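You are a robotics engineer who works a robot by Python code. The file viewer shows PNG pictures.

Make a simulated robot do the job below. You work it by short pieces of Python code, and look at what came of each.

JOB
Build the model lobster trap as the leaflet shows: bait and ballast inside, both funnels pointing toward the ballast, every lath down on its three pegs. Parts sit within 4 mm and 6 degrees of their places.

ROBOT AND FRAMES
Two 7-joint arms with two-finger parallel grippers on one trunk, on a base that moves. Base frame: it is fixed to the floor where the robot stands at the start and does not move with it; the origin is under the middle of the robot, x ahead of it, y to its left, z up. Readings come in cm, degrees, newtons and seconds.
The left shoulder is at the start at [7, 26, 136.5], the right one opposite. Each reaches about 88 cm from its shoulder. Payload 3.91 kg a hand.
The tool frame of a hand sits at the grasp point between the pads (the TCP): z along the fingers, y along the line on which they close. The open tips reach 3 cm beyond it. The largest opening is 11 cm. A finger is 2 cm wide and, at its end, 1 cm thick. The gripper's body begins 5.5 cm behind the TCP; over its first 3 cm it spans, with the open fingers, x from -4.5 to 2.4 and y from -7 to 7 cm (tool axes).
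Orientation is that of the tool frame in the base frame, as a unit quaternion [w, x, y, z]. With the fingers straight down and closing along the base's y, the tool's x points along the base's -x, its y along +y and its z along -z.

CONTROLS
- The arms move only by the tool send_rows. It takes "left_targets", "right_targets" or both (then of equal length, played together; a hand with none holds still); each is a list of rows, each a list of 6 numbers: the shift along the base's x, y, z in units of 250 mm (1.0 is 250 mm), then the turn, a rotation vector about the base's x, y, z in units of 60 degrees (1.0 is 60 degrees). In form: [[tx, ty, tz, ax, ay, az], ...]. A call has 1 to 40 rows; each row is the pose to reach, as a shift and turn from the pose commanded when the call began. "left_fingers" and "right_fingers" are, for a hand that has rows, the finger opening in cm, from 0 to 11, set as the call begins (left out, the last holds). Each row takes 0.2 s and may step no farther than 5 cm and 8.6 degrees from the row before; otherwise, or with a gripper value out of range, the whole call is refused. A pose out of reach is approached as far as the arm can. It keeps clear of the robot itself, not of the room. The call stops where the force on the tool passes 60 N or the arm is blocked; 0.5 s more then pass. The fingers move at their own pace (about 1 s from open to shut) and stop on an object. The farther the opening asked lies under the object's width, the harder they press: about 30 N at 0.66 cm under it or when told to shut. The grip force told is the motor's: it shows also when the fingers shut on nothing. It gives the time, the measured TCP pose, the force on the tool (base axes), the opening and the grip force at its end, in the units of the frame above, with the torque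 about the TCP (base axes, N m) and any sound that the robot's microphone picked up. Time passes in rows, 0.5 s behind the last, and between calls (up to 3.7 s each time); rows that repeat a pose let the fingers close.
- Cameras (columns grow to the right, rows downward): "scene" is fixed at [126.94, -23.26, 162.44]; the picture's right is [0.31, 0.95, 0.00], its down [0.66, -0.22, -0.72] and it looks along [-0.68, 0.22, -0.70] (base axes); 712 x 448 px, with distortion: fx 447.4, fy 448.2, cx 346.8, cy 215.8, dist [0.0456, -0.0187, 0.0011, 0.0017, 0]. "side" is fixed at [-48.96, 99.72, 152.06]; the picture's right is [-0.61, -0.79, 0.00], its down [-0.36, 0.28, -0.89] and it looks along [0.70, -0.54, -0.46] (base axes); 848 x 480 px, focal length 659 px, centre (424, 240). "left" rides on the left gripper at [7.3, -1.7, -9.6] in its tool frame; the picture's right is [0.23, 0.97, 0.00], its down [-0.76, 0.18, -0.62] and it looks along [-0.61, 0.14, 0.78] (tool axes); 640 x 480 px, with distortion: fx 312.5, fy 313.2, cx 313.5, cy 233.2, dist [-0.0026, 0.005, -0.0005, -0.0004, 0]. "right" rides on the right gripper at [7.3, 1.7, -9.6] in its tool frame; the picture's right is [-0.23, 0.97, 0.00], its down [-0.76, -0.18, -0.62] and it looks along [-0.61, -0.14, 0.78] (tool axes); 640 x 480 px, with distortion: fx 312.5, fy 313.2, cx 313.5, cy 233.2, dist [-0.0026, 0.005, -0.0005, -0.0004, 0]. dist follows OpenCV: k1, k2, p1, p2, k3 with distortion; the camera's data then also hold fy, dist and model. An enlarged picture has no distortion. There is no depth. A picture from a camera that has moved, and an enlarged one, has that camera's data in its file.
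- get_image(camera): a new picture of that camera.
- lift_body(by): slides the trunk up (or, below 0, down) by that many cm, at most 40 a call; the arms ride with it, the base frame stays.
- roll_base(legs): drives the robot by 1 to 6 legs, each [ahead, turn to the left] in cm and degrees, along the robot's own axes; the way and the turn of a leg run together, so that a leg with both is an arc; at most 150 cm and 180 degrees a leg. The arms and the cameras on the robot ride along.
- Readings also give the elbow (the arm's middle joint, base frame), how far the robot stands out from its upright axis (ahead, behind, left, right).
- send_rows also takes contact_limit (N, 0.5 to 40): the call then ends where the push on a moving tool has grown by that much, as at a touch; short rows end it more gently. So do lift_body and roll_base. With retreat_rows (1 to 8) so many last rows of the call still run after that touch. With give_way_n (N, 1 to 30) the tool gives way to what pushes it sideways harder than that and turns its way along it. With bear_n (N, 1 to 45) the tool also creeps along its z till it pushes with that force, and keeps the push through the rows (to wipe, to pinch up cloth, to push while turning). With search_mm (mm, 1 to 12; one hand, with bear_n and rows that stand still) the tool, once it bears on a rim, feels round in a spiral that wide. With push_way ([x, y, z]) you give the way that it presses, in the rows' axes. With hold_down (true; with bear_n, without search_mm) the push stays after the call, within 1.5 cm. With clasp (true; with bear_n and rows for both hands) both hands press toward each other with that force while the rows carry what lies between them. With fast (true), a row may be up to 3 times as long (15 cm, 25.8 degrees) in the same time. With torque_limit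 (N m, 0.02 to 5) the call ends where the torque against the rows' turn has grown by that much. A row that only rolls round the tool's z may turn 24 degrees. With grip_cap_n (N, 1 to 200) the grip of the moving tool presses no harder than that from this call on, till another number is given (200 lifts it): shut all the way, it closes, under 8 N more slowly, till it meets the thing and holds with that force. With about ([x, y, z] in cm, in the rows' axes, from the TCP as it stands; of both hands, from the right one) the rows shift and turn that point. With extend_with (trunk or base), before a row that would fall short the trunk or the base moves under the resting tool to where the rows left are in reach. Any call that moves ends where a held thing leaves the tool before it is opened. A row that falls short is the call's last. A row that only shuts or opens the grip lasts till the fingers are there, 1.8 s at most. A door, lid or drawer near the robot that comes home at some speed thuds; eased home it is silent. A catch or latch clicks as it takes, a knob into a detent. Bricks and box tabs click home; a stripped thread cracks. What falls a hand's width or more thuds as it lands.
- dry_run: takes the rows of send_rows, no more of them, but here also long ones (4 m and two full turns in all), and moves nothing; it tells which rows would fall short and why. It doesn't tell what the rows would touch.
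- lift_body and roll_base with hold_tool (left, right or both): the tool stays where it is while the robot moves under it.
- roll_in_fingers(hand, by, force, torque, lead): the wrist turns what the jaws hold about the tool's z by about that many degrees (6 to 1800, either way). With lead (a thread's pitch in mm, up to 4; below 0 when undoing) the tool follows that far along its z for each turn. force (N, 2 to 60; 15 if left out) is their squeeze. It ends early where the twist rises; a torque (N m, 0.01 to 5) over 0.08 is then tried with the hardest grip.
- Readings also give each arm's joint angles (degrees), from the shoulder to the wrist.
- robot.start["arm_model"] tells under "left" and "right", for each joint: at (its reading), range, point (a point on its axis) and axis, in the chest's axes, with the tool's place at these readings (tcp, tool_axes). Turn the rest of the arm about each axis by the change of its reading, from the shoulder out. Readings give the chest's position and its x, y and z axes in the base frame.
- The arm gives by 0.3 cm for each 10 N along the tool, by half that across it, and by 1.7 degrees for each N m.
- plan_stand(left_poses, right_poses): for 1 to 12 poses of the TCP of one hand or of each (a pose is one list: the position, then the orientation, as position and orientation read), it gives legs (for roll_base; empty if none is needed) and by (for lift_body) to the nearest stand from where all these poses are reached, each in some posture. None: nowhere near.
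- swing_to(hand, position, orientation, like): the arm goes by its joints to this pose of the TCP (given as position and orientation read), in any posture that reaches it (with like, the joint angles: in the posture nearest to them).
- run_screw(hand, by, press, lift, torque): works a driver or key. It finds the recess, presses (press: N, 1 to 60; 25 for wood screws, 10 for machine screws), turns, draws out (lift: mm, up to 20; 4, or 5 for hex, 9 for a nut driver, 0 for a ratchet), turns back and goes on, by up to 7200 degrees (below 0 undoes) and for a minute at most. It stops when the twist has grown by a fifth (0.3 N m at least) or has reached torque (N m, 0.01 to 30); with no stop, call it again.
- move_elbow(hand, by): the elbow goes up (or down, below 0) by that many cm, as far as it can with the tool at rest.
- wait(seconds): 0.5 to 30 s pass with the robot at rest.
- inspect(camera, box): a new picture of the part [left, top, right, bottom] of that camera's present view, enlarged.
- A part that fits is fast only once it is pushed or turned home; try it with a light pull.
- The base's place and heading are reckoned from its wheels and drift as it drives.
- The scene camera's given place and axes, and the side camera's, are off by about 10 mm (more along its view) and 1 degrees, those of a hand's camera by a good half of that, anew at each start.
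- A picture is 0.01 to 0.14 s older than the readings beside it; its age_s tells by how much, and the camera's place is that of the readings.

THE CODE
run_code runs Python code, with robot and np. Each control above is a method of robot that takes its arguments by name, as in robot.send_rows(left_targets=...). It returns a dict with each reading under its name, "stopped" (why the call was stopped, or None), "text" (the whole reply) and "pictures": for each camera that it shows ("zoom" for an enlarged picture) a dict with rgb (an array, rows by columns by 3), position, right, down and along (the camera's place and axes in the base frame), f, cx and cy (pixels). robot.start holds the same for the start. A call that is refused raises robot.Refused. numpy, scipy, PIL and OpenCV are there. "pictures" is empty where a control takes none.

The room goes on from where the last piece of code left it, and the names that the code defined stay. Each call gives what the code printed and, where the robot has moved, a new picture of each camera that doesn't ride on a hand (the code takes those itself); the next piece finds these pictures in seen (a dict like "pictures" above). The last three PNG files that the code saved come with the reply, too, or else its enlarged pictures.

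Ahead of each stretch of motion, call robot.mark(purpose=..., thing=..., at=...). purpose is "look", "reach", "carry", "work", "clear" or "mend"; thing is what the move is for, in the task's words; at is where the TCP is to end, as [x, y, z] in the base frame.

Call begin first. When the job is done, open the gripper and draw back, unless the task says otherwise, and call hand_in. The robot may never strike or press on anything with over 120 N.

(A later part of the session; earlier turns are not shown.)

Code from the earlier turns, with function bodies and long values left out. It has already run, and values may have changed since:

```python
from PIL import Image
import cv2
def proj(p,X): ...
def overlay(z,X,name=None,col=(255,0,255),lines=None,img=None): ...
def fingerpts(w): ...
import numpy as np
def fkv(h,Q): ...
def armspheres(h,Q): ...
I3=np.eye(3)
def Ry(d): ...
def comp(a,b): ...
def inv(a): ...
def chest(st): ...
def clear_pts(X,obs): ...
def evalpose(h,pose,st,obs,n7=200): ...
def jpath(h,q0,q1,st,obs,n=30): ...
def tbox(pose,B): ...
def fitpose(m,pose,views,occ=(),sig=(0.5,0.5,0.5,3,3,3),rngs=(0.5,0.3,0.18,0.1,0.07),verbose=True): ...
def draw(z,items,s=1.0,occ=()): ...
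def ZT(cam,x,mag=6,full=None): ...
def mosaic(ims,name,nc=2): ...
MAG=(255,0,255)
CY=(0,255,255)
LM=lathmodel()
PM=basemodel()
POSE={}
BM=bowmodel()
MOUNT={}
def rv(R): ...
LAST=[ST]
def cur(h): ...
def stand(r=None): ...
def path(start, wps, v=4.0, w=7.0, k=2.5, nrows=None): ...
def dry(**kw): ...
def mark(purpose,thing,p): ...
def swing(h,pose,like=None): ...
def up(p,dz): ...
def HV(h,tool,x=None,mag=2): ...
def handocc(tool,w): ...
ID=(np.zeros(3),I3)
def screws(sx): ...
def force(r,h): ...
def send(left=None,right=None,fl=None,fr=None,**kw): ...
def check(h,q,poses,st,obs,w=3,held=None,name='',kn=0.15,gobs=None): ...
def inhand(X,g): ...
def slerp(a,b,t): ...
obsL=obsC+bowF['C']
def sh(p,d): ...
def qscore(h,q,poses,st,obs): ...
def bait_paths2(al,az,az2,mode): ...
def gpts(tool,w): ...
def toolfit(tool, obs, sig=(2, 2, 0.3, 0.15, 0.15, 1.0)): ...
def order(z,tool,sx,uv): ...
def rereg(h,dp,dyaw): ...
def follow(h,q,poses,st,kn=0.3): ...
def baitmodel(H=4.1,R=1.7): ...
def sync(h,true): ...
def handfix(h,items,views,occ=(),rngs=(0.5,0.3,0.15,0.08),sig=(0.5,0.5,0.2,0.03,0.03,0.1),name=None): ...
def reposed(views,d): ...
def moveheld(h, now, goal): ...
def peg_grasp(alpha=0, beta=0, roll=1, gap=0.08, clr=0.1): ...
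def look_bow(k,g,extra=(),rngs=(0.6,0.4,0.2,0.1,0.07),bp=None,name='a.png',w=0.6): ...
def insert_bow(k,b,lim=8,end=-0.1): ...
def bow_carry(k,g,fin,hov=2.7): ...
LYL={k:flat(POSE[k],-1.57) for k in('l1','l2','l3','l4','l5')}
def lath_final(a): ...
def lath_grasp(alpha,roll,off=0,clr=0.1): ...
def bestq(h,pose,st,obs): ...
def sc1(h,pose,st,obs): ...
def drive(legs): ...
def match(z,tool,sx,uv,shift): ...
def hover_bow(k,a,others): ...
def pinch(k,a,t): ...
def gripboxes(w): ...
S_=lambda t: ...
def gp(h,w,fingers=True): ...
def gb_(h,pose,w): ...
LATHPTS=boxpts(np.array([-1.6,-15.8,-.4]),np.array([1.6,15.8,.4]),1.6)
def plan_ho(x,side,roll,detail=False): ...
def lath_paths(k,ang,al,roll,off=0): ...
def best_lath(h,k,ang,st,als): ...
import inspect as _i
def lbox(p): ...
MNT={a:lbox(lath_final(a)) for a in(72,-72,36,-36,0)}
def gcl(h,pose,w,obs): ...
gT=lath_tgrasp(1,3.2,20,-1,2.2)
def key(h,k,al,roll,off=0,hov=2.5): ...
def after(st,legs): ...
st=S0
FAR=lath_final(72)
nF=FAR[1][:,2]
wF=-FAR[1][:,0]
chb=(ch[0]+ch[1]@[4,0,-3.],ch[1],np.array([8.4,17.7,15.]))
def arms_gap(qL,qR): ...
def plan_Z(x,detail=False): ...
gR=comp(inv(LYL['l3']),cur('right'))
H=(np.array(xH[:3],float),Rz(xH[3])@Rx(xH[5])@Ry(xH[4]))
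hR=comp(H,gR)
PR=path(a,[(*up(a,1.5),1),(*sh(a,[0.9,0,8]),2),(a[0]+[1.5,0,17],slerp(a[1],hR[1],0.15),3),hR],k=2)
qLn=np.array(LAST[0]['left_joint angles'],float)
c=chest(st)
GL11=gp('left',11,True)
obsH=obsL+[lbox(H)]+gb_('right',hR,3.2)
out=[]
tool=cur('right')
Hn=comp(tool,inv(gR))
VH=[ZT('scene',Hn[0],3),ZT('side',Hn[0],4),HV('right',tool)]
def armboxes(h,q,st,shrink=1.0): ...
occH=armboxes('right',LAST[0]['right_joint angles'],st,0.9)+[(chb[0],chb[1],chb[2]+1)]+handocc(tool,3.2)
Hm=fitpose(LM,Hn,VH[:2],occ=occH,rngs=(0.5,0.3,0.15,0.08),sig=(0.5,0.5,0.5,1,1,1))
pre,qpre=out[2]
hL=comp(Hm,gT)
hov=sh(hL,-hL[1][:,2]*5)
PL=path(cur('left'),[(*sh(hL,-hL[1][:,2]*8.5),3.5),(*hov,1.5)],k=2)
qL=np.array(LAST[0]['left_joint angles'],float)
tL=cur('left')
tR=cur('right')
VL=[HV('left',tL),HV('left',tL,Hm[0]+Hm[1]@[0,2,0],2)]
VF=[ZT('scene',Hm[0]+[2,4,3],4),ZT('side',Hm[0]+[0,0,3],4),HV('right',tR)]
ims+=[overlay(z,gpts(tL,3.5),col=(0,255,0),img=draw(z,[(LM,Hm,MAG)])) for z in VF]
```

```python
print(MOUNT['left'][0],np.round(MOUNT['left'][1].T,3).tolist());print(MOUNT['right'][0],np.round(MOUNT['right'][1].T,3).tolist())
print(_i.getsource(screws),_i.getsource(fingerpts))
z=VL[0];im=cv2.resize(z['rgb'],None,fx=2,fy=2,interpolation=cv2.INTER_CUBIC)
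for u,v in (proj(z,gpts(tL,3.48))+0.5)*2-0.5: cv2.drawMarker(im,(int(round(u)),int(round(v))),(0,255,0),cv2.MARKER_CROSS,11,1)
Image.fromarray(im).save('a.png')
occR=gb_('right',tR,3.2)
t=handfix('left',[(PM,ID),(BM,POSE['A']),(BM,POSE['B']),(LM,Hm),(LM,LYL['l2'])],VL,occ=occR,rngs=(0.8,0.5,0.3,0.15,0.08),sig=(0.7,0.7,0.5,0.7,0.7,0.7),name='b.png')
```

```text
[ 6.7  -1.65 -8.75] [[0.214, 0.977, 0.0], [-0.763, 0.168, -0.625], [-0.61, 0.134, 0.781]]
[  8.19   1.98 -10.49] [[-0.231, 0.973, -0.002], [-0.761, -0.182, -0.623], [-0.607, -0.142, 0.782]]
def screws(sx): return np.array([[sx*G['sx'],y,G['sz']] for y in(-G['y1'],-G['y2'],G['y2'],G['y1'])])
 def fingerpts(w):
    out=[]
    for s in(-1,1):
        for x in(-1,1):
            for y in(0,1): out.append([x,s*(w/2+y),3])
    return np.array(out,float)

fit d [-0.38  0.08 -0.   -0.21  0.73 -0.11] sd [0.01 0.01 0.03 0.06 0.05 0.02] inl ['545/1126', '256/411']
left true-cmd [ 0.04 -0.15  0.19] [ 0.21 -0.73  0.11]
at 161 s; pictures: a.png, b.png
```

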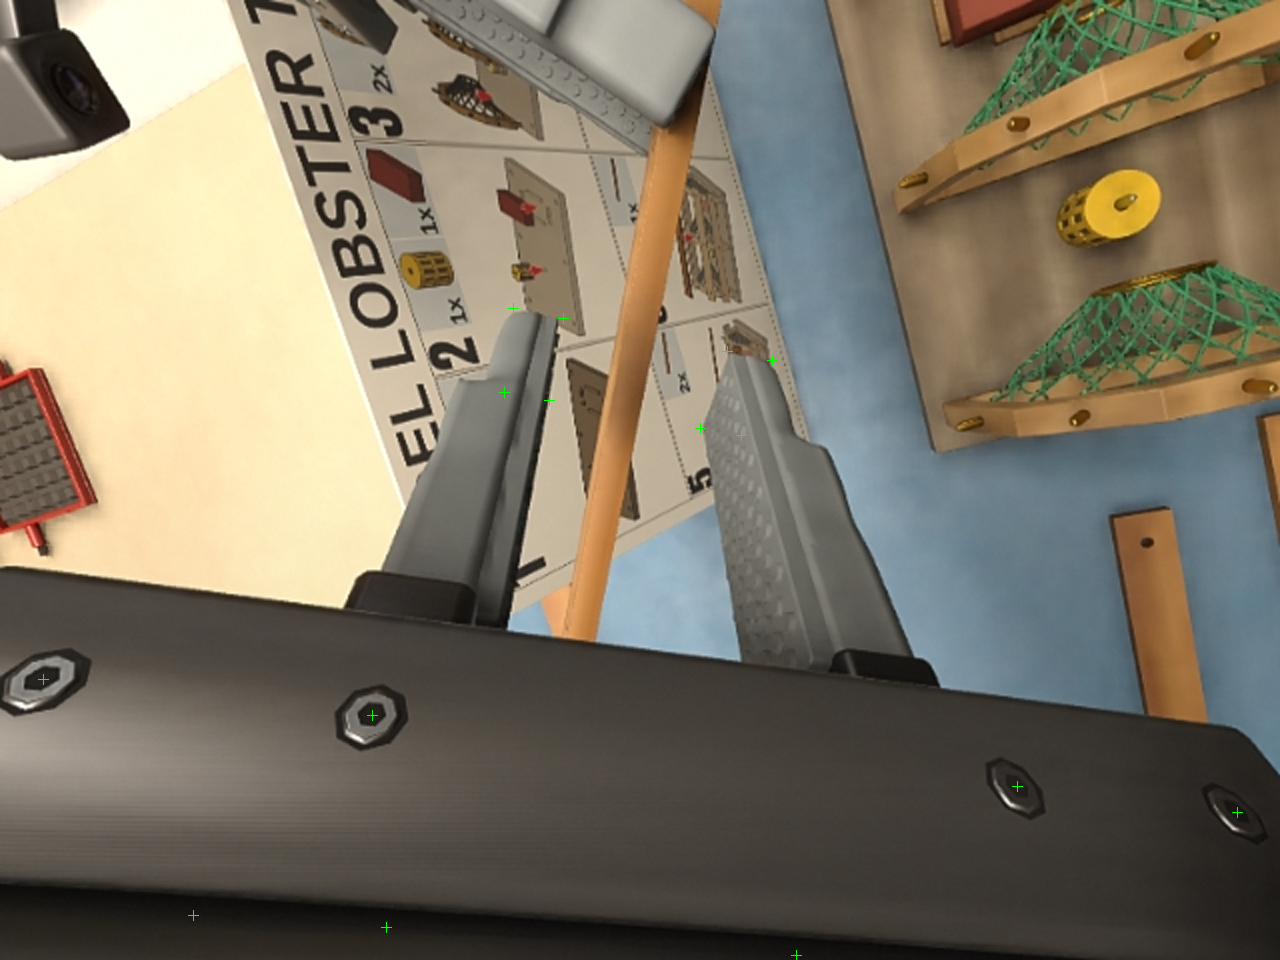

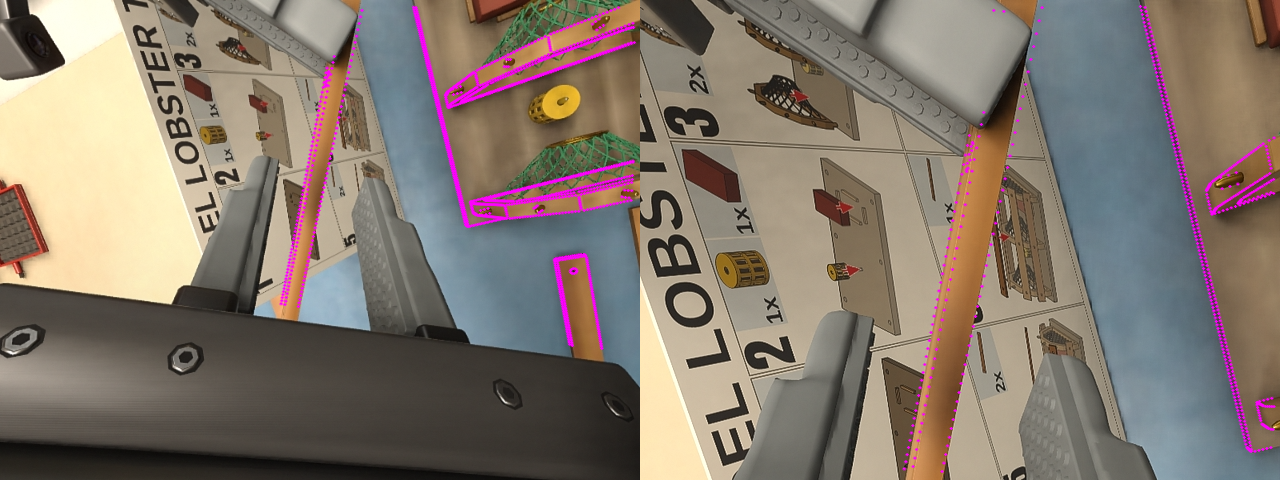

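```python
tLt=t
def retool(z,tool,w):
    z=dict(z);cp=comp(tool,MOUNT[z['hand']]);z.update(position=cp[0],right=cp[1][:,0],down=cp[1][:,1],along=cp[1][:,2]);z['occ']=handocc(tool,w);return z
tRt=handfix('right',[(PM,ID)]+[(BM,POSE[k]) for k in 'ABC'],[VF[2]],occ=[lbox(Hm)],sig=(0.5,0.5,0.5,0.5,0.5,0.5))
Vall=[retool(z,tLt,3.48) for z in VL]+[retool(VF[2],tRt,3.11)]+[dict(z,occ=occH+handocc(tLt,3.48)) for z in VF[:2]]
Hm2=fitpose(LM,Hm,Vall,occ=handocc(tRt,3.11),rngs=(0.3,0.15,0.08),sig=(0.5,0.5,0.5,2,2,2))
print('vs right-hand prediction',Hm2[0]-comp(tRt,inv(gR))[0],rv(Hm2[1]@comp(tRt,inv(gR))[1].T))
mosaic([draw(z,[(LM,Hm2,MAG)],occ=handocc(tRt,3.11)) for z in Vall[1:]],'a.png')
print('left goal - now',comp(inv(tLt),comp(Hm2,gT))[0],rv(comp(inv(tLt),comp(Hm2,gT))[1]))
```

```text
fit d [-0.05  0.15  0.14 -0.14  0.31 -0.07] sd [0.01 0.01 0.02 0.05 0.07 0.04] inl ['528/1200']
right true-cmd [-0.09 -0.19 -0.04] [ 0.14 -0.31  0.07]
fit d [ 0.11  0.03 -0.02  0.5   0.19  0.89] sd [0.01 0.01 0.01 0.1  0.17 0.09] inl ['99/133', '82/93', '51/83', '33/81', '235/266']
vs right-hand prediction [0.21 0.4  0.03] [-0.19 -0.24 -0.51]
left goal - now [-0.16  0.19  5.05] [-0.56 -0.1  -1.1 ]
at 161 s; pictures: a.png
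```

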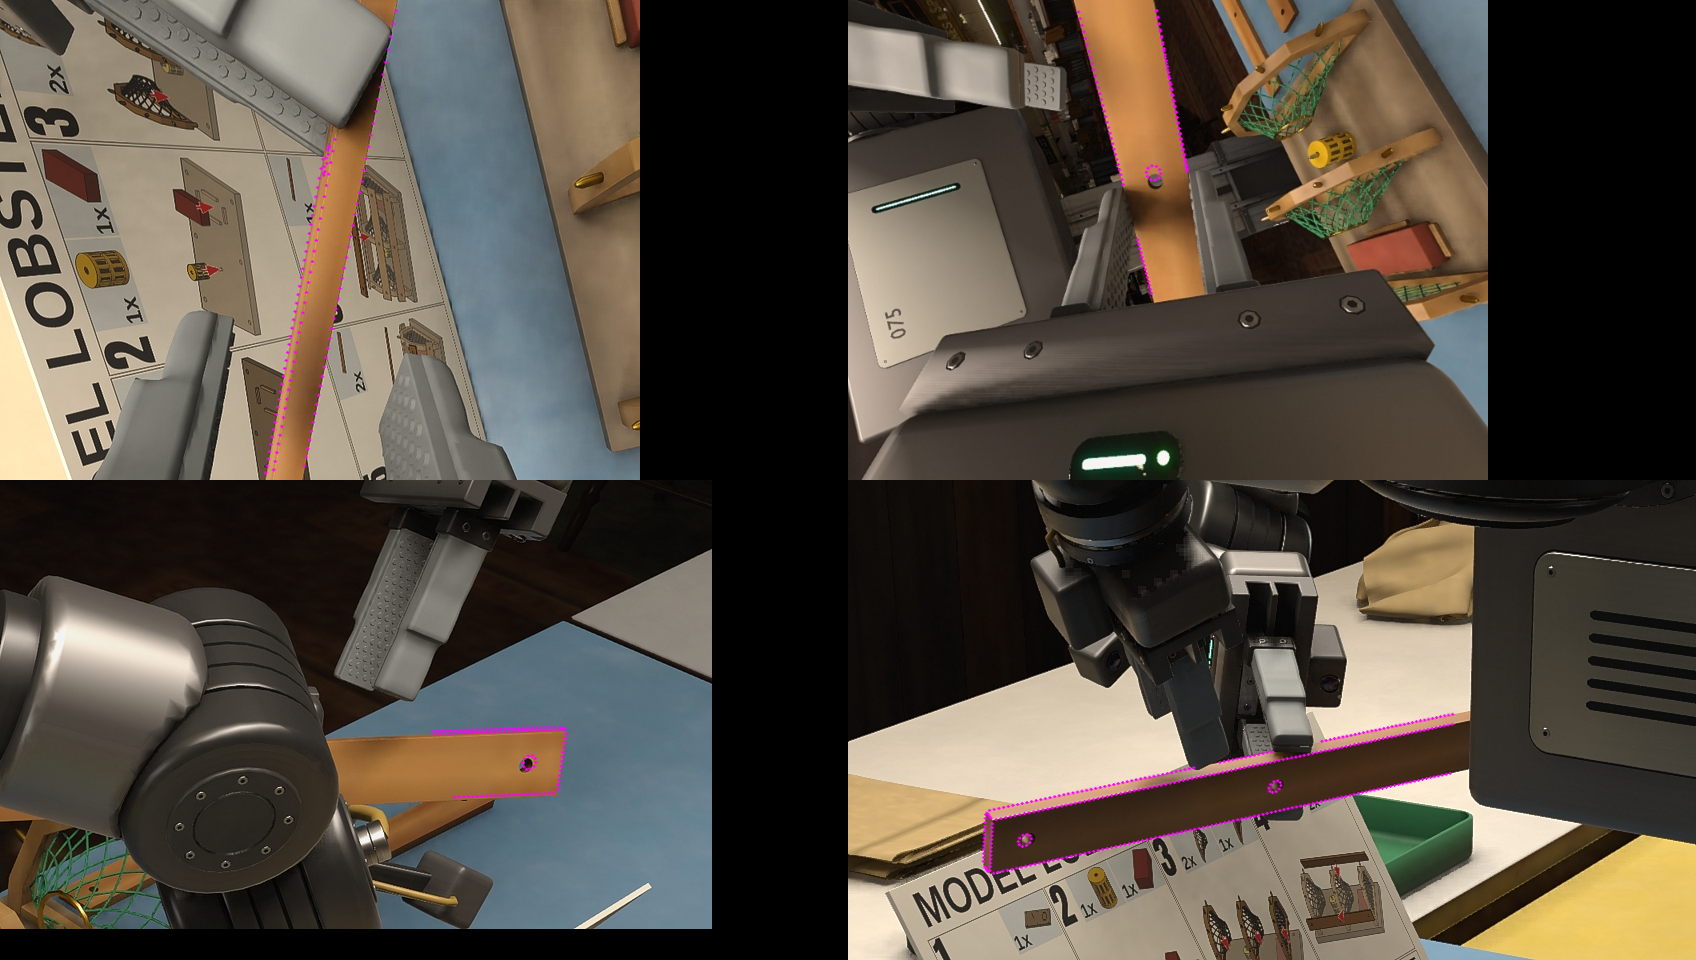

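```python
sync('left',tLt);hL=comp(Hm2,gT)
r=send(left=path(cur('left'),[(*sh(hL,-hL[1][:,2]*2.5),1.0),(*hL,0.8)],k=1),contact_limit=5)
tL=cur('left')
VL=[HV('left',tL),HV('left',tL,tL[0]+tL[1]@[0,0,2],2.5),HV('right',tRt),HV('right',tRt,Hm2[0]+Hm2[1]@[0,2,0],2.5)]
mosaic([draw(z,[(LM,Hm2,MAG)],occ=handocc(tRt,3.11)) for z in VL],'a.png')
```

```text
t=163.3 stopped=None
 left at [20.58  5.47 30.7 ] off [ 0.01  0.11 -0.16] [ 0.01  0.86 -0.25] F [-0.85 -0.52 -0.3 ] M [-0.01  0.    0.  ] w 3.48 g 0.1
   q [89.1, 15.3, -93.9, 122.0, -59.6, -17.0, -107.7] elbow [25.76 41.   55.4 ] 
 chest [17.7, 15.78, 141.96] {"left joints allow a turn about the tool's z of": [60.0, -280.0]}
at 163 s; pictures: scene, side, a.png
```

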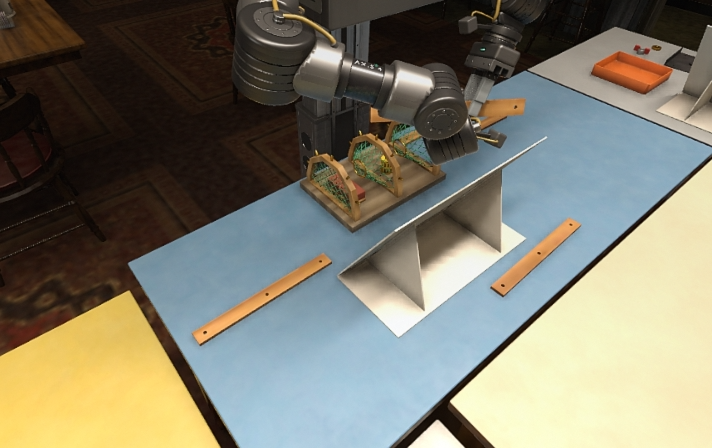

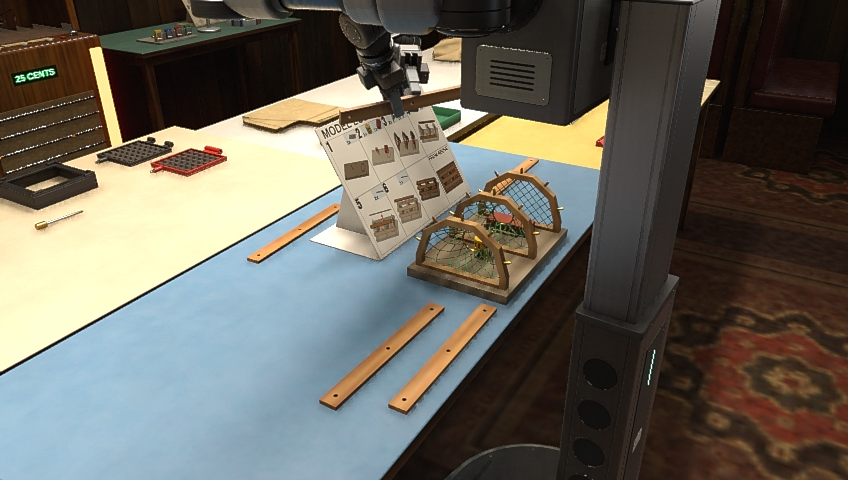

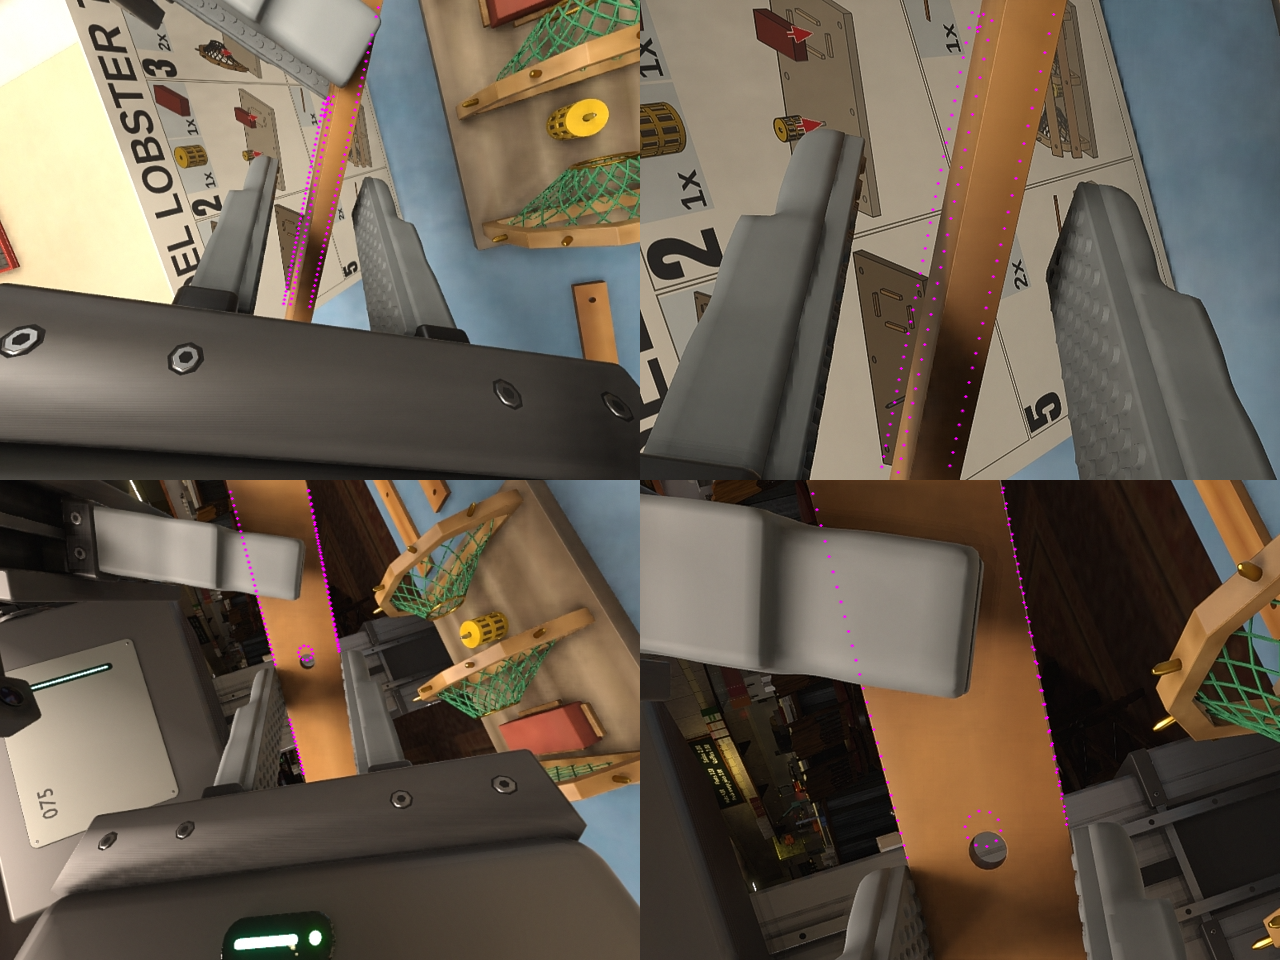

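```python
c_=sh(cur('left'),cur('left')[1][:,1]*0.14)
r=send(left=[c_]*3,fl=0)
print(force(r,'left'),force(r,'right'),r['right_gripper_width'])
tL=cur('left')
VL=[HV('left',tL),HV('right',tRt)]
mosaic([z['rgb'] for z in VL],'a.png')
```

```text
t=163.9 stopped=None
 left at [20.48  5.46 30.6 ] off [ 0.03  0.04 -0.22] [ 0.01  0.86 -0.25] F [0.37 0.93 0.2 ] M [-0.   -0.01  0.03] w 0.72 g 30.3
   q [89.0, 15.4, -93.9, 122.2, -59.6, -17.1, -107.5] elbow [25.55 40.84 55.25] 
 chest [17.7, 15.79, 141.96] {'left_mean force': [0.44, -0.04, -0.17], 'right_mean force': [-0.16, -0.11, -0.18], "left joints allow a turn about the tool's z of": [60.0, -280.0]}
[ 0.39 -0.2  -0.17] [-0.19 -0.04 -0.18] 3.11
at 164 s; pictures: scene, side, a.png
```

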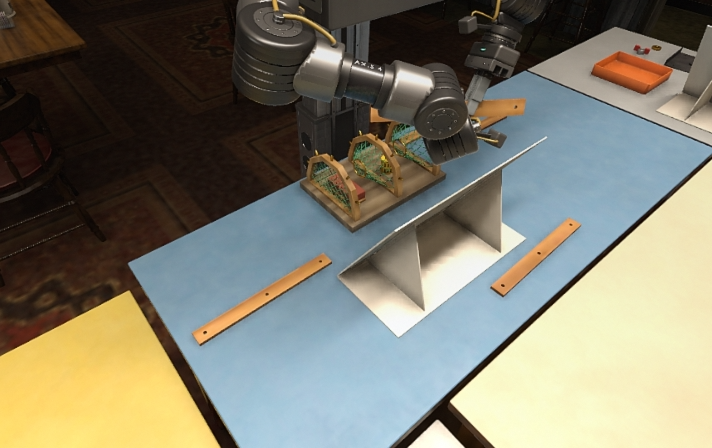

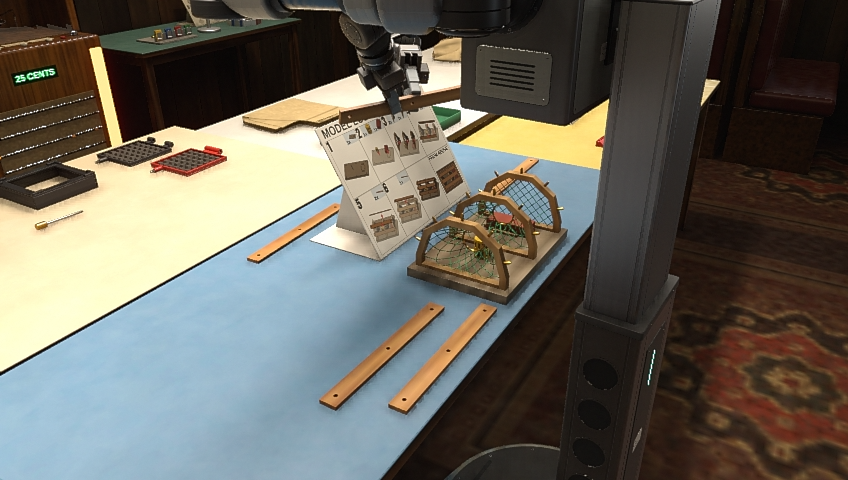

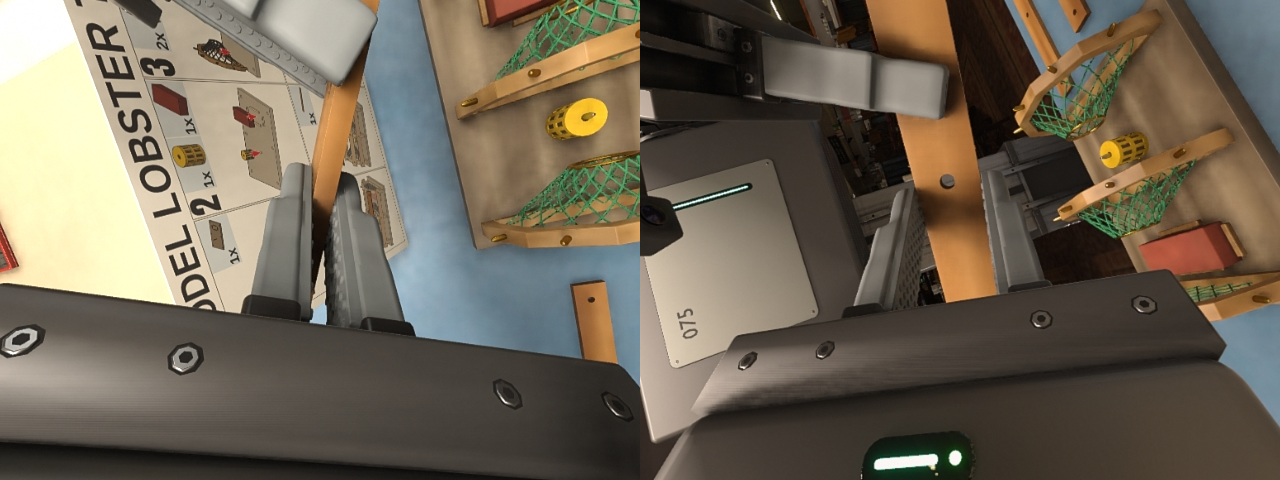

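```python
gTn=comp(inv(Hm2),sh(cur('left'),-cur('left')[1][:,1]*0.14))      # in-hand, first guess
gR4=lath_grasp(-20,1,0);aR4=comp(LYL['l4'],gR4)
cR=cur('right');cL=cur('left');st=stand()
qR=np.array(LAST[0]['right_joint angles'],float);qL=np.array(LAST[0]['left_joint angles'],float)
bR=sh(cR,-cR[1][:,2]*3+[0,0,0.5])
qb=check('right',qR,path(cR,[(*bR,1.2)],k=1),st,obsL,w=4.8,name='back')
PR=path(bR,[(bR[0]+[-1,-12,0.5],slerp(bR[1],aR4[1],0.3)),(aR4[0]+[1,3,19],slerp(bR[1],aR4[1],0.75)),(*up(aR4,8),3.5),(*up(aR4,3.5),1.8)],k=2)
q4=check('right',qb,PR,st,obsL,w=4.8,name='to l4');check('right',q4,path(PR[-1],[(*aR4,1)]),st,obsL,w=4.8,name='down')
fL=comp(FAR,gTn);hvF=sh(fL,nF*2.6)
PL=[cL]*4+path(cL,[(cL[0]*0.4+0.6*(fL[0]+[5,0,0])+[0,0,2],slerp(cL[1],fL[1],0.85),3),(*sh(fL,nF*4.2+wF*4),2.5),(*hvF,1.0)],k=2)
n=max(len(PR),len(PL));PR+= [PR[-1]]*(n-len(PR));PL+=[PL[-1]]*(n-len(PL))
check('left',qL,PL,st,obsL,w=0.8,held=inhand(LATHPTS,gTn),name='to far low')
QR,_=follow('right',qb,PR,st);QL,_=follow('left',qL,PL,st)
for i in range(n):
    X=inhand(LATHPTS,gTn)@PL[i][1].T+PL[i][0];B=armboxes('right',QR[i],st)+gb_('right',PR[i],4.8)
    print(i,np.round(PL[i][0],1),'lath-obs',round(float(clear_pts(X,obsL).min()),1),'lath-right',round(float(clear_pts(X,B).min()),1),'Lgrip',round(float(clear_pts(gp('left',0.8)@PL[i][1].T+PL[i][0],obsL).min()),1),'Rgrip',round(float(clear_pts(gp('right',4.8)@PR[i][1].T+PR[i][0],obsL).min()),1))
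```

```text
back rows 4 err 0.00 margin 33@3 j5 arm 7.2@0 self 15.8 grip 5.0@0 dq 2 end [  84   34 -103   88  -51   63  -70]
to l4 rows 18 err 0.00 margin 9@10 j3 arm 8.4@0 self 16.1 grip 5.7@0 dq 8 end [  77   65 -136   82  -26   21 -162]
down rows 6 err 0.00 margin 10@0 j7 arm 13.2@5 self 19.8 grip 6.9@5 dq 2 end [  71   61 -135   76  -21   22 -161]
to far low rows 18 err 0.00 margin 16@11 j5 arm 7.0@17 self 8.0 grip 3.2@17 dq 8 held 1.5@15 end [  64   -1 -117  111  -56  -57  -80]
0 [20.5  5.4 30.8] lath-obs 6.4 lath-right 3.2 Lgrip 11.6 Rgrip 5.7
1 [20.5  5.4 30.8] lath-obs 6.4 lath-right 3.8 Lgrip 11.6 Rgrip 6.3
2 [20.5  5.4 30.8] lath-obs 6.4 lath-right 4.9 Lgrip 11.6 Rgrip 7.2
3 [20.5  5.4 30.8] lath-obs 6.4 lath-right 5.9 Lgrip 11.6 Rgrip 7.9
4 [20.2  5.4 30.1] lath-obs 6.5 lath-right 6.4 Lgrip 11.4 Rgrip 8.0
5 [19.5  5.3 28.1] lath-obs 6.8 lath-right 7.2 Lgrip 11.0 Rgrip 8.0
6 [18.6  5.1 25.3] lath-obs 7.2 lath-right 9.0 Lgrip 10.3 Rgrip 8.1
7 [17.7  4.9 22.6] lath-obs 7.7 lath-right 11.7 Lgrip 9.7 Rgrip 9.0
8 [16.6  4.8 19.9] lath-obs 8.3 lath-right 15.1 Lgrip 9.3 Rgrip 10.5
9 [15.4  4.6 17.7] lath-obs 8.7 lath-right 18.5 Lgrip 9.1 Rgrip 11.7
10 [13.9  4.5 15.7] lath-obs 6.9 lath-right 21.3 Lgrip 7.1 Rgrip 13.4
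11 [12.4  4.3 13.9] lath-obs 4.8 lath-right 23.0 Lgrip 5.0 Rgrip 14.4
12 [11.6  4.2 12.4] lath-obs 3.2 lath-right 23.8 Lgrip 3.6 Rgrip 12.7
13 [11.4  4.2 11.4] lath-obs 2.3 lath-right 23.6 Lgrip 3.1 Rgrip 9.7
14 [11.3  4.2 10.4] lath-obs 1.8 lath-right 23.1 Lgrip 2.5 Rgrip 7.3
15 [11.3  4.2  9.4] lath-obs 1.5 lath-right 22.7 Lgrip 2.0 Rgrip 5.4
16 [11.2  4.2  8.7] lath-obs 1.2 lath-right 22.5 Lgrip 2.0 Rgrip 4.1
17 [11.2  4.2  8.5] lath-obs 1.1 lath-right 22.4 Lgrip 2.0 Rgrip 3.6
at 164 s; pictures: none, as the robot has not moved
```

```python
S2=after(st,[(-21,-14)]);NL=lath_final(-72);nN=NL[1][:,2];wN=NL[1][:,0]
obsM=obsL+[MNT[72]]
for al in(-20,-12):
    g=lath_grasp(al,1,0);a=comp(LYL['l4'],g)
    P=path(bR,[(bR[0]+[-1,-12,0.5],slerp(bR[1],a[1],0.3)),(a[0]+[1,3,19],slerp(bR[1],a[1],0.75)),(*up(a,8),3.5),(*up(a,3.5),1.8),(*a,1)],k=2)
    q=check('right',qb,P,st,obsL,w=4.8,name=f'{al} to l4')
    for lift in([0,0,8],[-3,0,18]):
        q2=check('right',q,path(a,[sh(a,lift)]),st,obsL,w=3.2,name=' lift')
        a2=comp(chest(S2),comp(inv(chest(st)),sh(a,lift)));b=comp(NL,g)
        P2=path(a2,[(np.array([-17,-22,12.]),slerp(a2[1],b[1],0.7)),sh(b,nN*6+[0,-3,1]),(*sh(b,nN*2.6),1.2),(*b,1)],k=2)
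        print('  after drive at',np.round(a2[0]));check('right',q2,P2,S2,obsM,w=3.2,held=inhand(LATHPTS,g),name='  near low')
```

```text
-20 to l4 rows 22 err 0.00 margin 9@10 j3 arm 8.4@0 self 16.1 grip 5.7@0 dq 8 end [  71   61 -135   76  -21   22 -161]
 lift rows 5 err 0.00 margin 9@4 j7 arm 14.0@0 self 19.9 grip 7.7@0 dq 5 end [  86   69 -136   88  -34   19 -163]
  after drive at [-21. -46.   9.]
  near low rows 21 err 38.73 margin 0@4 j3 arm 11.8@20 self 7.4 grip 6.5@20 dq 17 held -0.3@18 end [  38   14 -147  100   84  -36 -172]
 lift rows 8 err 0.00 margin 7@6 j7 arm 13.9@0 self 20.0 grip 7.6@0 dq 8 end [ 106   83 -134  103  -57   15 -165]
  after drive at [-24. -45.  19.]
  near low rows 21 err 38.73 margin 0@4 j3 arm 11.8@20 self 7.4 grip 6.5@20 dq 18 held -0.3@18 end [  38   14 -147  100   84  -36 -172]
-12 to l4 rows 22 err 0.00 margin 8@10 j3 arm 8.4@0 self 16.0 grip 5.7@0 dq 8 end [  72   61 -135   82  -25   10 -160]
 lift rows 5 err 0.00 margin 12@2 j3 arm 14.5@0 self 20.0 grip 8.5@0 dq 5 end [  87   69 -135   94  -38    7 -160]
  after drive at [-21. -46.   9.]
  near low rows 21 err 44.29 margin 0@4 j3 arm 15.9@20 self 5.2 grip 7.0@20 dq 20 held -0.3@18 end [  30   10 -142  102   84  -46 -172]
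 lift rows 8 err 0.00 margin 11@3 j7 arm 14.5@0 self 20.0 grip 8.4@0 dq 7 end [ 106   82 -132  108  -59    5 -160]
  after drive at [-23. -45.  19.]
  near low rows 21 err 44.29 margin 0@4 j5 arm 15.9@20 self 5.2 grip 7.0@20 dq 21 held -0.3@18 end [  30   10 -142  102   84  -46 -172]
at 164 s; pictures: none, as the robot has not moved
```

```python
for al in(-25,-20,-12):
    g=lath_grasp(al,-1,0);a=comp(LYL['l4'],g)
    P=path(bR,[(bR[0]+[-1,-12,1.5],slerp(bR[1],a[1],0.25)),(a[0]+[1,3,21],slerp(bR[1],a[1],0.75)),(*up(a,8),3.5),(*up(a,3.5),1.8),(*a,1)],k=2)
    q=check('right',qb,P,st,obsL,w=4.8,name=f'{al} to l4');print('   ',[round(float(clear_pts(gp('right',4.8)@p[1].T+p[0],obsL).min()),1) for p in P])
    for lift in([0,0,8],[-3,0,18]):
        q2=check('right',q,path(a,[sh(a,lift)]),st,obsL,w=3.2,name=' lift')
        a2=comp(chest(S2),comp(inv(chest(st)),sh(a,lift)));b=comp(NL,g)
        P2=path(a2,[(np.array([-17,-22,12.]),slerp(a2[1],b[1],0.7)),sh(b,nN*6+[0,-3,1]),(*sh(b,nN*2.6),1.2),(*b,1)],k=2)
        print('  after drive at',np.round(a2[0]));check('right',q2,P2,S2,obsM,w=3.2,held=inhand(LATHPTS,g),name='  near low')
```

```text
-25 to l4 rows 27 err 0.00 margin 21@13 j5 arm 8.2@0 self 16.1 grip 4.6@6 dq 6 end [  54   63 -104   68  -39   26    4]
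    [5.6, 6.1, 6.2, 5.9, 5.7, 5.2, 4.6, 5.7, 7.5, 10.2, 12.8, 12.4, 12.6, 13.5, 14.6, 15.0, 14.6, 13.0, 10.4, 8.1, 6.2, 4.5, 3.1, 2.1, 1.1, 0.4, 0.1]
 lift rows 5 err 0.00 margin 35@4 j5 arm 13.4@0 self 20.0 grip 7.4@0 dq 4 end [  63   72 -103   82  -49   22    6]
  after drive at [-21. -46.   9.]
  near low rows 21 err 0.00 margin 22@8 j4 arm 12.3@20 self 12.1 grip 5.1@20 dq 11 held -0.3@18 end [  17   34 -104  104   50  -10  -58]
 lift rows 8 err 0.00 margin 22@7 j5 arm 13.4@0 self 20.0 grip 7.4@0 dq 6 end [ 74  84 -98  98 -62  20   9]
  after drive at [-24. -46.  19.]
  near low rows 21 err 0.00 margin 21@6 j4 arm 12.3@20 self 11.9 grip 5.1@20 dq 13 held -0.3@18 end [  20   33 -109  104   54  -11  -56]
-20 to l4 rows 27 err 0.00 margin 22@13 j5 arm 8.2@0 self 16.1 grip 4.9@6 dq 6 end [  55   64 -105   73  -39   18    7]
    [5.6, 6.1, 6.3, 6.1, 5.9, 5.5, 4.9, 6.0, 7.8, 10.4, 12.7, 12.3, 12.5, 13.3, 14.4, 14.8, 14.4, 13.2, 10.7, 8.3, 6.3, 4.6, 3.2, 2.1, 1.1, 0.4, 0.1]
 lift rows 5 err 0.00 margin 35@4 j5 arm 14.0@0 self 20.1 grip 8.4@0 dq 4 end [  65   73 -103   86  -49   15    9]
  after drive at [-21. -46.   9.]
  near low rows 21 err 0.00 margin 20@8 j4 arm 12.7@20 self 11.3 grip 6.3@20 dq 12 held -0.3@18 end [  15   31 -103  104   56  -14  -62]
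 lift rows 8 err 0.00 margin 21@7 j5 arm 13.9@0 self 20.2 grip 8.4@0 dq 6 end [ 75  84 -98 102 -63  13  13]
  after drive at [-24. -45.  19.]
  near low rows 21 err 0.00 margin 18@6 j4 arm 12.7@20 self 11.1 grip 6.3@20 dq 15 held -0.3@18 end [  18   31 -108  104   59  -15  -61]
-12 to l4 rows 28 err 0.00 margin 23@14 j5 arm 8.2@0 self 16.1 grip 5.6@0 dq 6 end [  57   65 -106   80  -40    6   11]
    [5.6, 6.1, 6.4, 6.4, 6.3, 6.1, 5.7, 6.0, 7.8, 9.7, 12.4, 12.3, 12.1, 12.5, 13.6, 14.5, 14.4, 14.1, 12.7, 10.3, 8.1, 6.1, 4.5, 3.1, 2.1, 1.1, 0.4, 0.1]
 lift rows 5 err 0.00 margin 33@4 j5 arm 14.5@0 self 20.2 grip 8.9@0 dq 4 end [  66   72 -104   92  -51    3   14]
  after drive at [-21. -46.   9.]
  near low rows 21 err 0.00 margin 15@13 j5 arm 12.6@20 self 9.8 grip 7.0@20 dq 16 held -0.3@18 end [  11   27 -101  103   64  -17  -69]
 lift rows 8 err 0.00 margin 18@7 j5 arm 14.5@0 self 20.2 grip 8.9@0 dq 6 end [ 77  84 -99 108 -66   3  19]
  after drive at [-23. -45.  19.]
  near low rows 21 err 0.00 margin 13@13 j5 arm 12.6@20 self 9.7 grip 7.0@20 dq 19 held -0.3@18 end [  12   27 -104  103   66  -18  -68]
at 164 s; pictures: none, as the robot has not moved
```

```python
gR4=lath_grasp(-20,-1,0);aR4=comp(LYL['l4'],gR4)
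PR=path(bR,[(bR[0]+[-1.5,-12,3],slerp(bR[1],aR4[1],0.25)),(aR4[0]+[1,3,20],slerp(bR[1],aR4[1],0.78)),(*up(aR4,8),3.5),(*up(aR4,3.5),1.8)],k=2)
PL=[cL]*4+path(cL,[(cL[0]*0.45+0.55*(fL[0]+[6,0,0])+[0,0,2],slerp(cL[1],fL[1],0.85),2.5),(*sh(fL,nF*5.5+wF*3),2.0),(*sh(fL,nF*3.6+wF*0.3),1.2),(*hvF,0.6)],k=2)
n=max(len(PR),len(PL));PR+= [PR[-1]]*(n-len(PR));PL+=[PL[-1]]*(n-len(PL))
check('left',qL,PL,st,obsL,w=0.8,name='to far low');check('right',qb,PR,st,obsL,w=4.8,name='to l4')
QR,_=follow('right',qb,PR,st);T=[]
for i in range(n):
    X=inhand(LATHPTS,gTn)@PL[i][1].T+PL[i][0];B=armboxes('right',QR[i],st)+gb_('right',PR[i],4.8)
    T.append([clear_pts(X,obsL).min(),clear_pts(X,B).min(),clear_pts(gp('left',0.8)@PL[i][1].T+PL[i][0],obsL+B).min(),clear_pts(gp('right',4.8)@PR[i][1].T+PR[i][0],obsL).min()])
T=np.array(T);print(np.round(T.T,1))
mark('clear','lath',bR[0])
r=send(right=[cR]*2+path(cR,[(*bR,1.2)],k=1),fr=4.8)
print('left',r['left_gripper_width'],force(r,'left'))
d=dry(left=PL,right=PR)
if T[:,1:].min()>1.8 and T[:,0].min()>1 and r['left_gripper_width']>0.6 and 'every row' in d['text']:
    mark('carry','lath',fL[0]);r=send(left=PL,right=PR)
tL=cur('left');Ln=comp(tL,inv(gTn))
VF=[ZT('scene',[10,-10,5.5],6),ZT('scene',[10,8,5.5],6),ZT('side',[10,10,5.5],6),ZT('side',[10,-8,5.5],6)];VL=[HV('left',tL),HV('left',tL,[10,0,5.5],2)]
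its=[(LM,Ln,MAG)]+[(BM,POSE[k],CY) for k in 'ABC']
mosaic([draw(z,its,occ=handocc(tL,0.8)) for z in VF],'a.png');mosaic([draw(z,its) for z in VL],'b.png')
```

```text
to far low rows 24 err 0.00 margin 18@10 j5 arm 7.0@20 self 8.0 grip 3.2@19 dq 7 end [  64   -1 -116  111  -56  -57  -81]
to l4 rows 24 err 0.00 margin 23@14 j5 arm 8.3@0 self 16.1 grip 5.7@0 dq 6 end [  59   68 -104   79  -43   16    8]
[[ 6.4  6.4  6.4  6.4  6.5  6.7  7.1  7.5  7.9  8.2  8.4  8.   6.3  4.7  3.6  2.9  2.3  1.6  1.3  1.1  1.1  1.1  1.1  1.1]
 [ 2.9  3.6  4.5  5.6  6.4  6.8  6.8  7.7  9.5 11.6 13.8 15.6 17.5 19.4 21.3 22.9 23.7 24.  24.5 25.1 25.4 25.4 25.3 25.3]
 [ 5.1  6.9  9.2 11.5 11.4 11.  10.3  9.7  9.2  8.8  8.7  8.4  6.7  5.   3.7  2.9  2.3  2.1  2.   2.   2.   2.   2.   2. ]
 [ 5.7  6.4  6.9  6.9  7.1  7.   6.3  6.5  8.   9.8 12.4 12.5 12.1 12.4 13.3 14.3 14.4 14.2 11.9  9.3  7.2  5.4  4.1  3.6]]
t=166.0 stopped=None
 right at [21.88 -4.04 31.52] off [-0.5   0.05 -0.12] [0.34 0.02 0.01] F [-0.73  0.61 -0.5 ] M [ 0.01  0.01 -0.03] w 4.85 g 0.2
   q [83.2, 34.3, -101.8, 89.6, -51.1, 62.6, -69.6] elbow [ 16.7  -36.47  51.45] 
 chest [17.71, 15.79, 141.96] {"right joints allow a turn about the tool's z of": [250.0, -140.0]}
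left 0.71 [ 0.67 -0.48  0.5 ]
dry: every row is in reach
t=171.2 stopped=None
 left at [11.21  4.45  8.15] off [ 0.01  0.23 -0.31] [-0.75  0.61 -0.17] F [-0.31 -0.52 -0.3 ] M [0.06 0.02 0.01] w 0.71 g 30.0
   q [63.4, 0.6, -116.2, 110.8, -53.7, -56.6, -83.5] elbow [20.86 31.89 37.69]
 right at [ 13.27 -43.14   4.5 ] off [-0.7   0.01 -0.29] [ 0.1  -0.1   0.12] F [-0.35 -0.08 -0.1 ] M [-0.04 -0.02  0.03] w 4.85 g 0.0
   q [57.3, 68.9, -102.4, 80.5, -43.1, 15.3, 7.1] elbow [ -3.45 -50.52  46.74] 
 chest [17.81, 15.81, 141.9] {"left joints allow a turn about the tool's z of": [110.0, -360.0], "right joints allow a turn about the tool's z of": [170.0, -190.0]}
at 171 s; pictures: scene, side, a.png, b.png
```

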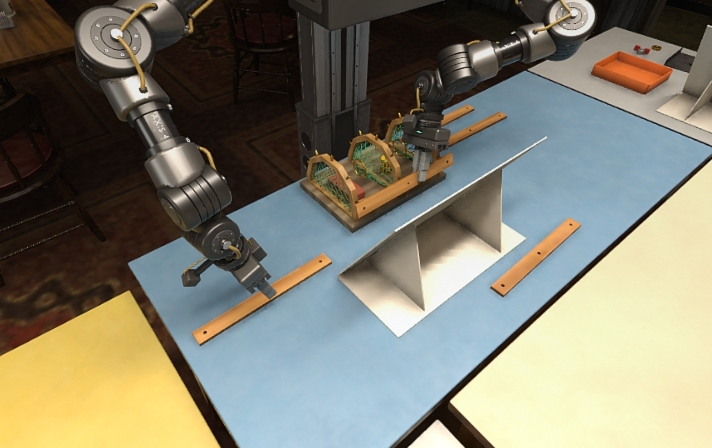

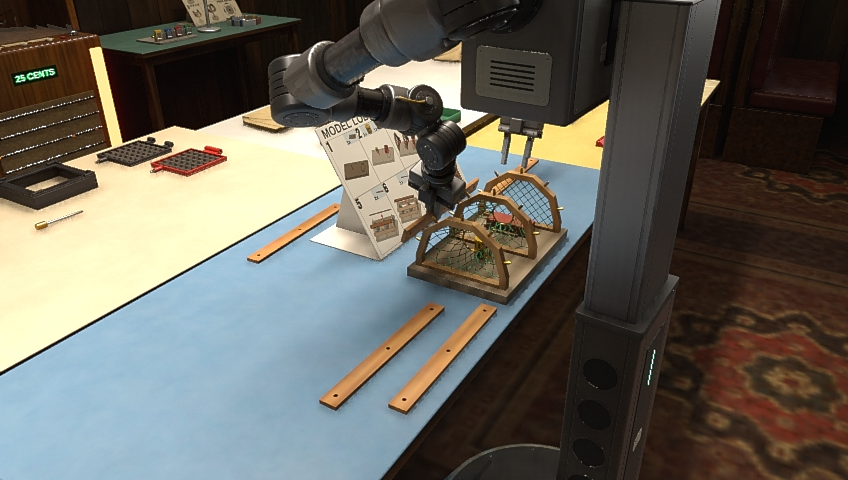

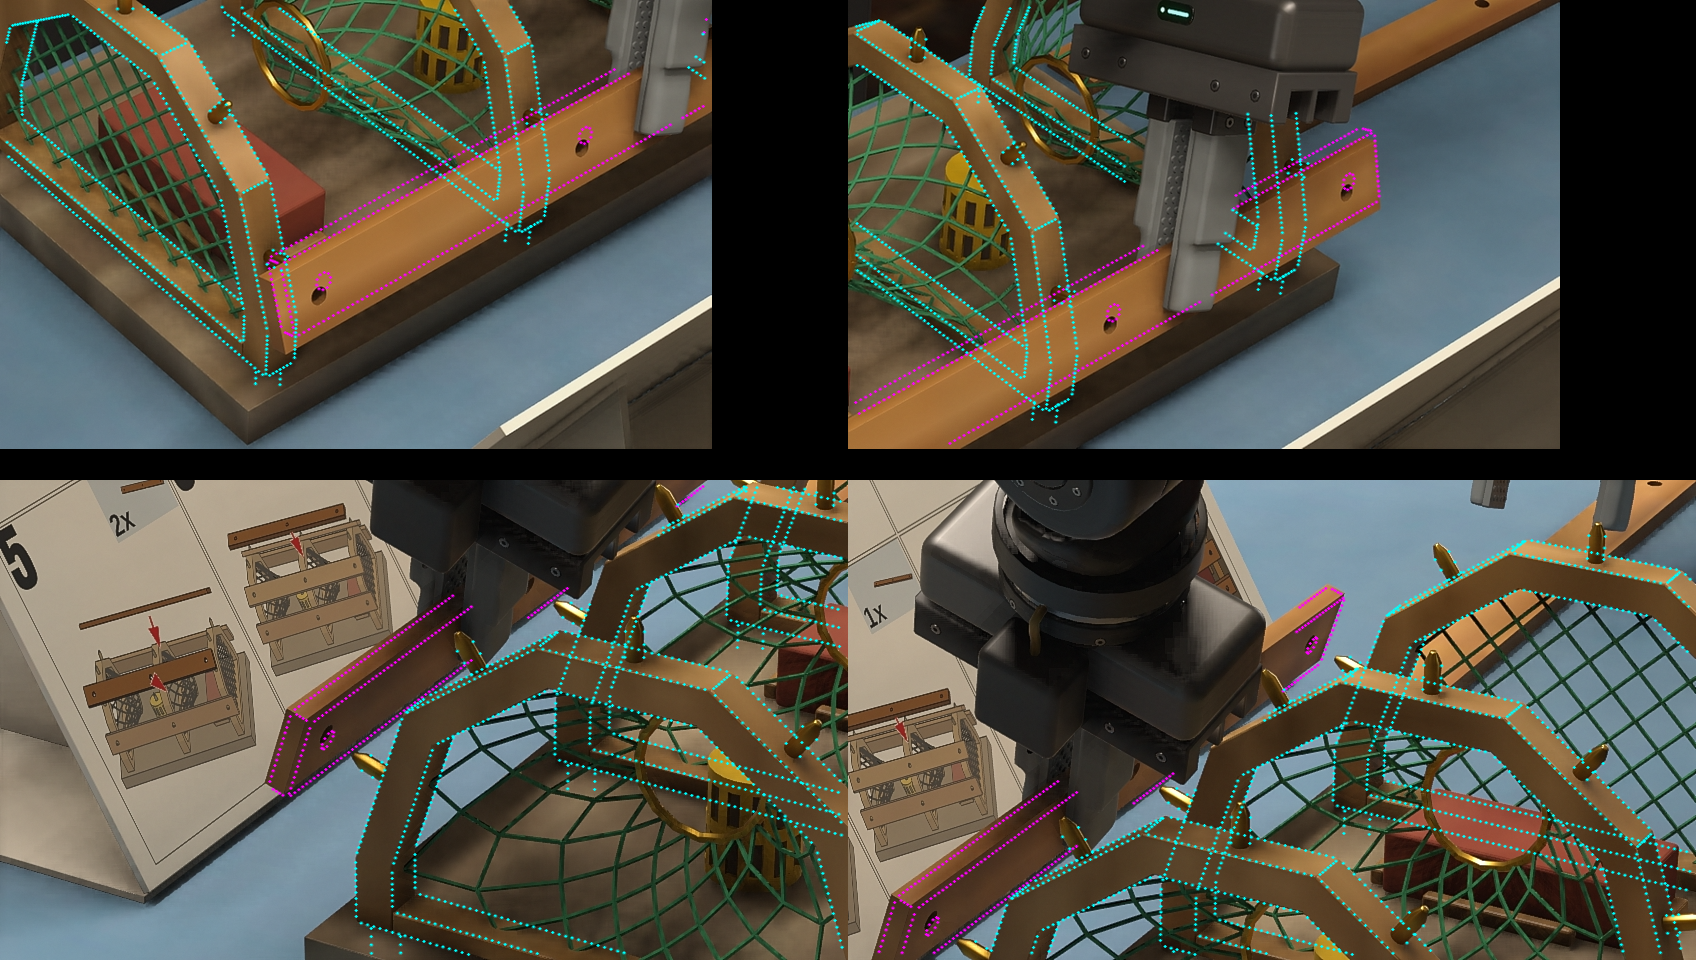

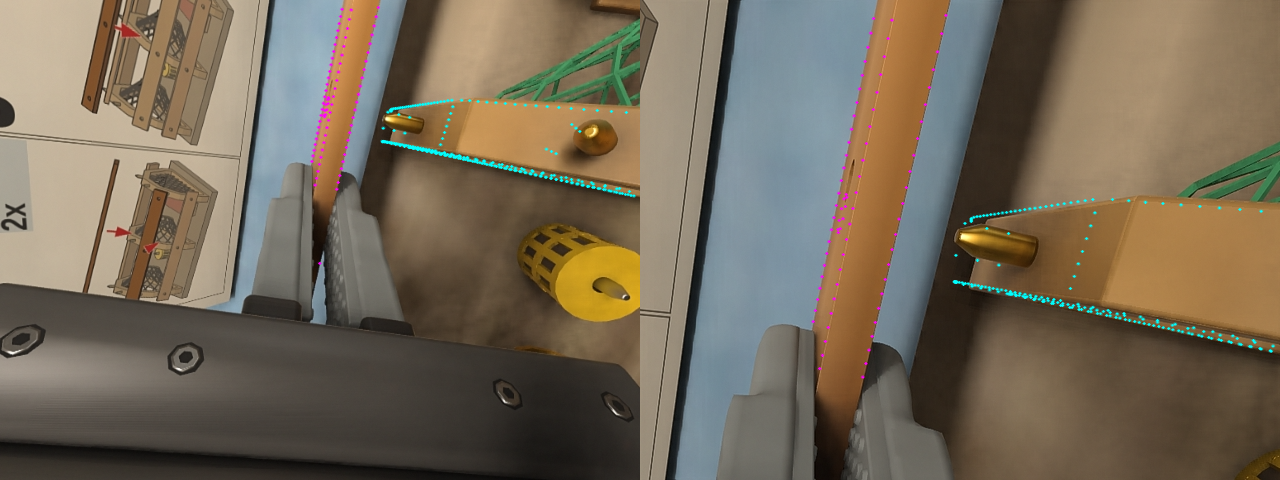

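```python
BOWB=sum([tbox(POSE[k],BM['B']) for k in 'ABC'],[])
occL=handocc(tL,0.8)+gb_('left',tL,0.8)[2:3]
Lm=fitpose(LM,sh(Ln,[0,-0.4,-0.3]),VF,occ=occL+BOWB,rngs=(0.5,0.3,0.15,0.08),sig=(0.5,0.5,0.5,2,2,2))
def relrep(Lm,F):
    d=comp(inv(F),Lm);print('lath in final frame: centre (w,len,n)',np.round(d[0],2),'rot',np.round(rv(d[1]),2),'\n holes',[np.round(d[0]+d[1]@[0,s,-0.4]-[0,s,-0.4],2).tolist() for s in(-14.01,0,14.01)]);return d
d=relrep(Lm,FAR)
tLt=handfix('left',[(PM,ID),(BM,POSE['B'])],VL,occ=[lbox(Lm)],sig=(0.5,0.5,0.5,0.7,0.7,0.7))
VL2=[retool(z,tLt,0.71) for z in VL]
Lm2=fitpose(LM,Lm,VF+VL2,occ=occL+BOWB,rngs=(0.15,0.08),sig=(0.5,0.5,0.5,2,2,2));d=relrep(Lm2,FAR)
print('tool y vs lath normal',np.round(tLt[1].T@Lm2[1][:,2],3))
mosaic([draw(z,[(LM,Lm2,MAG)],occ=occL+BOWB) for z in VF],'a.png');mosaic([draw(z,[(LM,Lm2,MAG),(BM,POSE['B'],CY)]) for z in VL2],'b.png')
```

```text
fit d [ 0.37 -0.12  0.14  0.2   0.88 -0.02] sd [0.   0.02 0.01 0.03 0.2  0.03] inl ['173/224', '191/243', '99/145', '136/175']
lath in final frame: centre (w,len,n) [ 0.26 -0.52  2.9 ] rot [0.08 0.88 0.18] 
 holes [[0.3, -0.52, 2.88], [0.25, -0.52, 2.9], [0.21, -0.52, 2.92]]
fit d [-0.35  0.    1.42 -0.29  0.9   0.41] sd [0.01 0.01 0.12 0.06 0.2  0.09] inl ['166/199', '148/158']
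left true-cmd [ 0.29 -0.12 -1.21] [ 0.29 -0.9  -0.41]
fit d [ 0.   -0.    0.   -0.    0.01  0.  ] sd [0.   0.02 0.01 0.03 0.2  0.03] inl ['173/224', '189/242', '100/145', '135/175', '1/61', '1/63']
lath in final frame: centre (w,len,n) [ 0.26 -0.52  2.9 ] rot [0.08 0.89 0.18] 
 holes [[0.3, -0.52, 2.88], [0.25, -0.52, 2.9], [0.21, -0.52, 2.92]]
tool y vs lath normal [-0.02 -1.    0.03]
at 171 s; pictures: a.png, b.png
```

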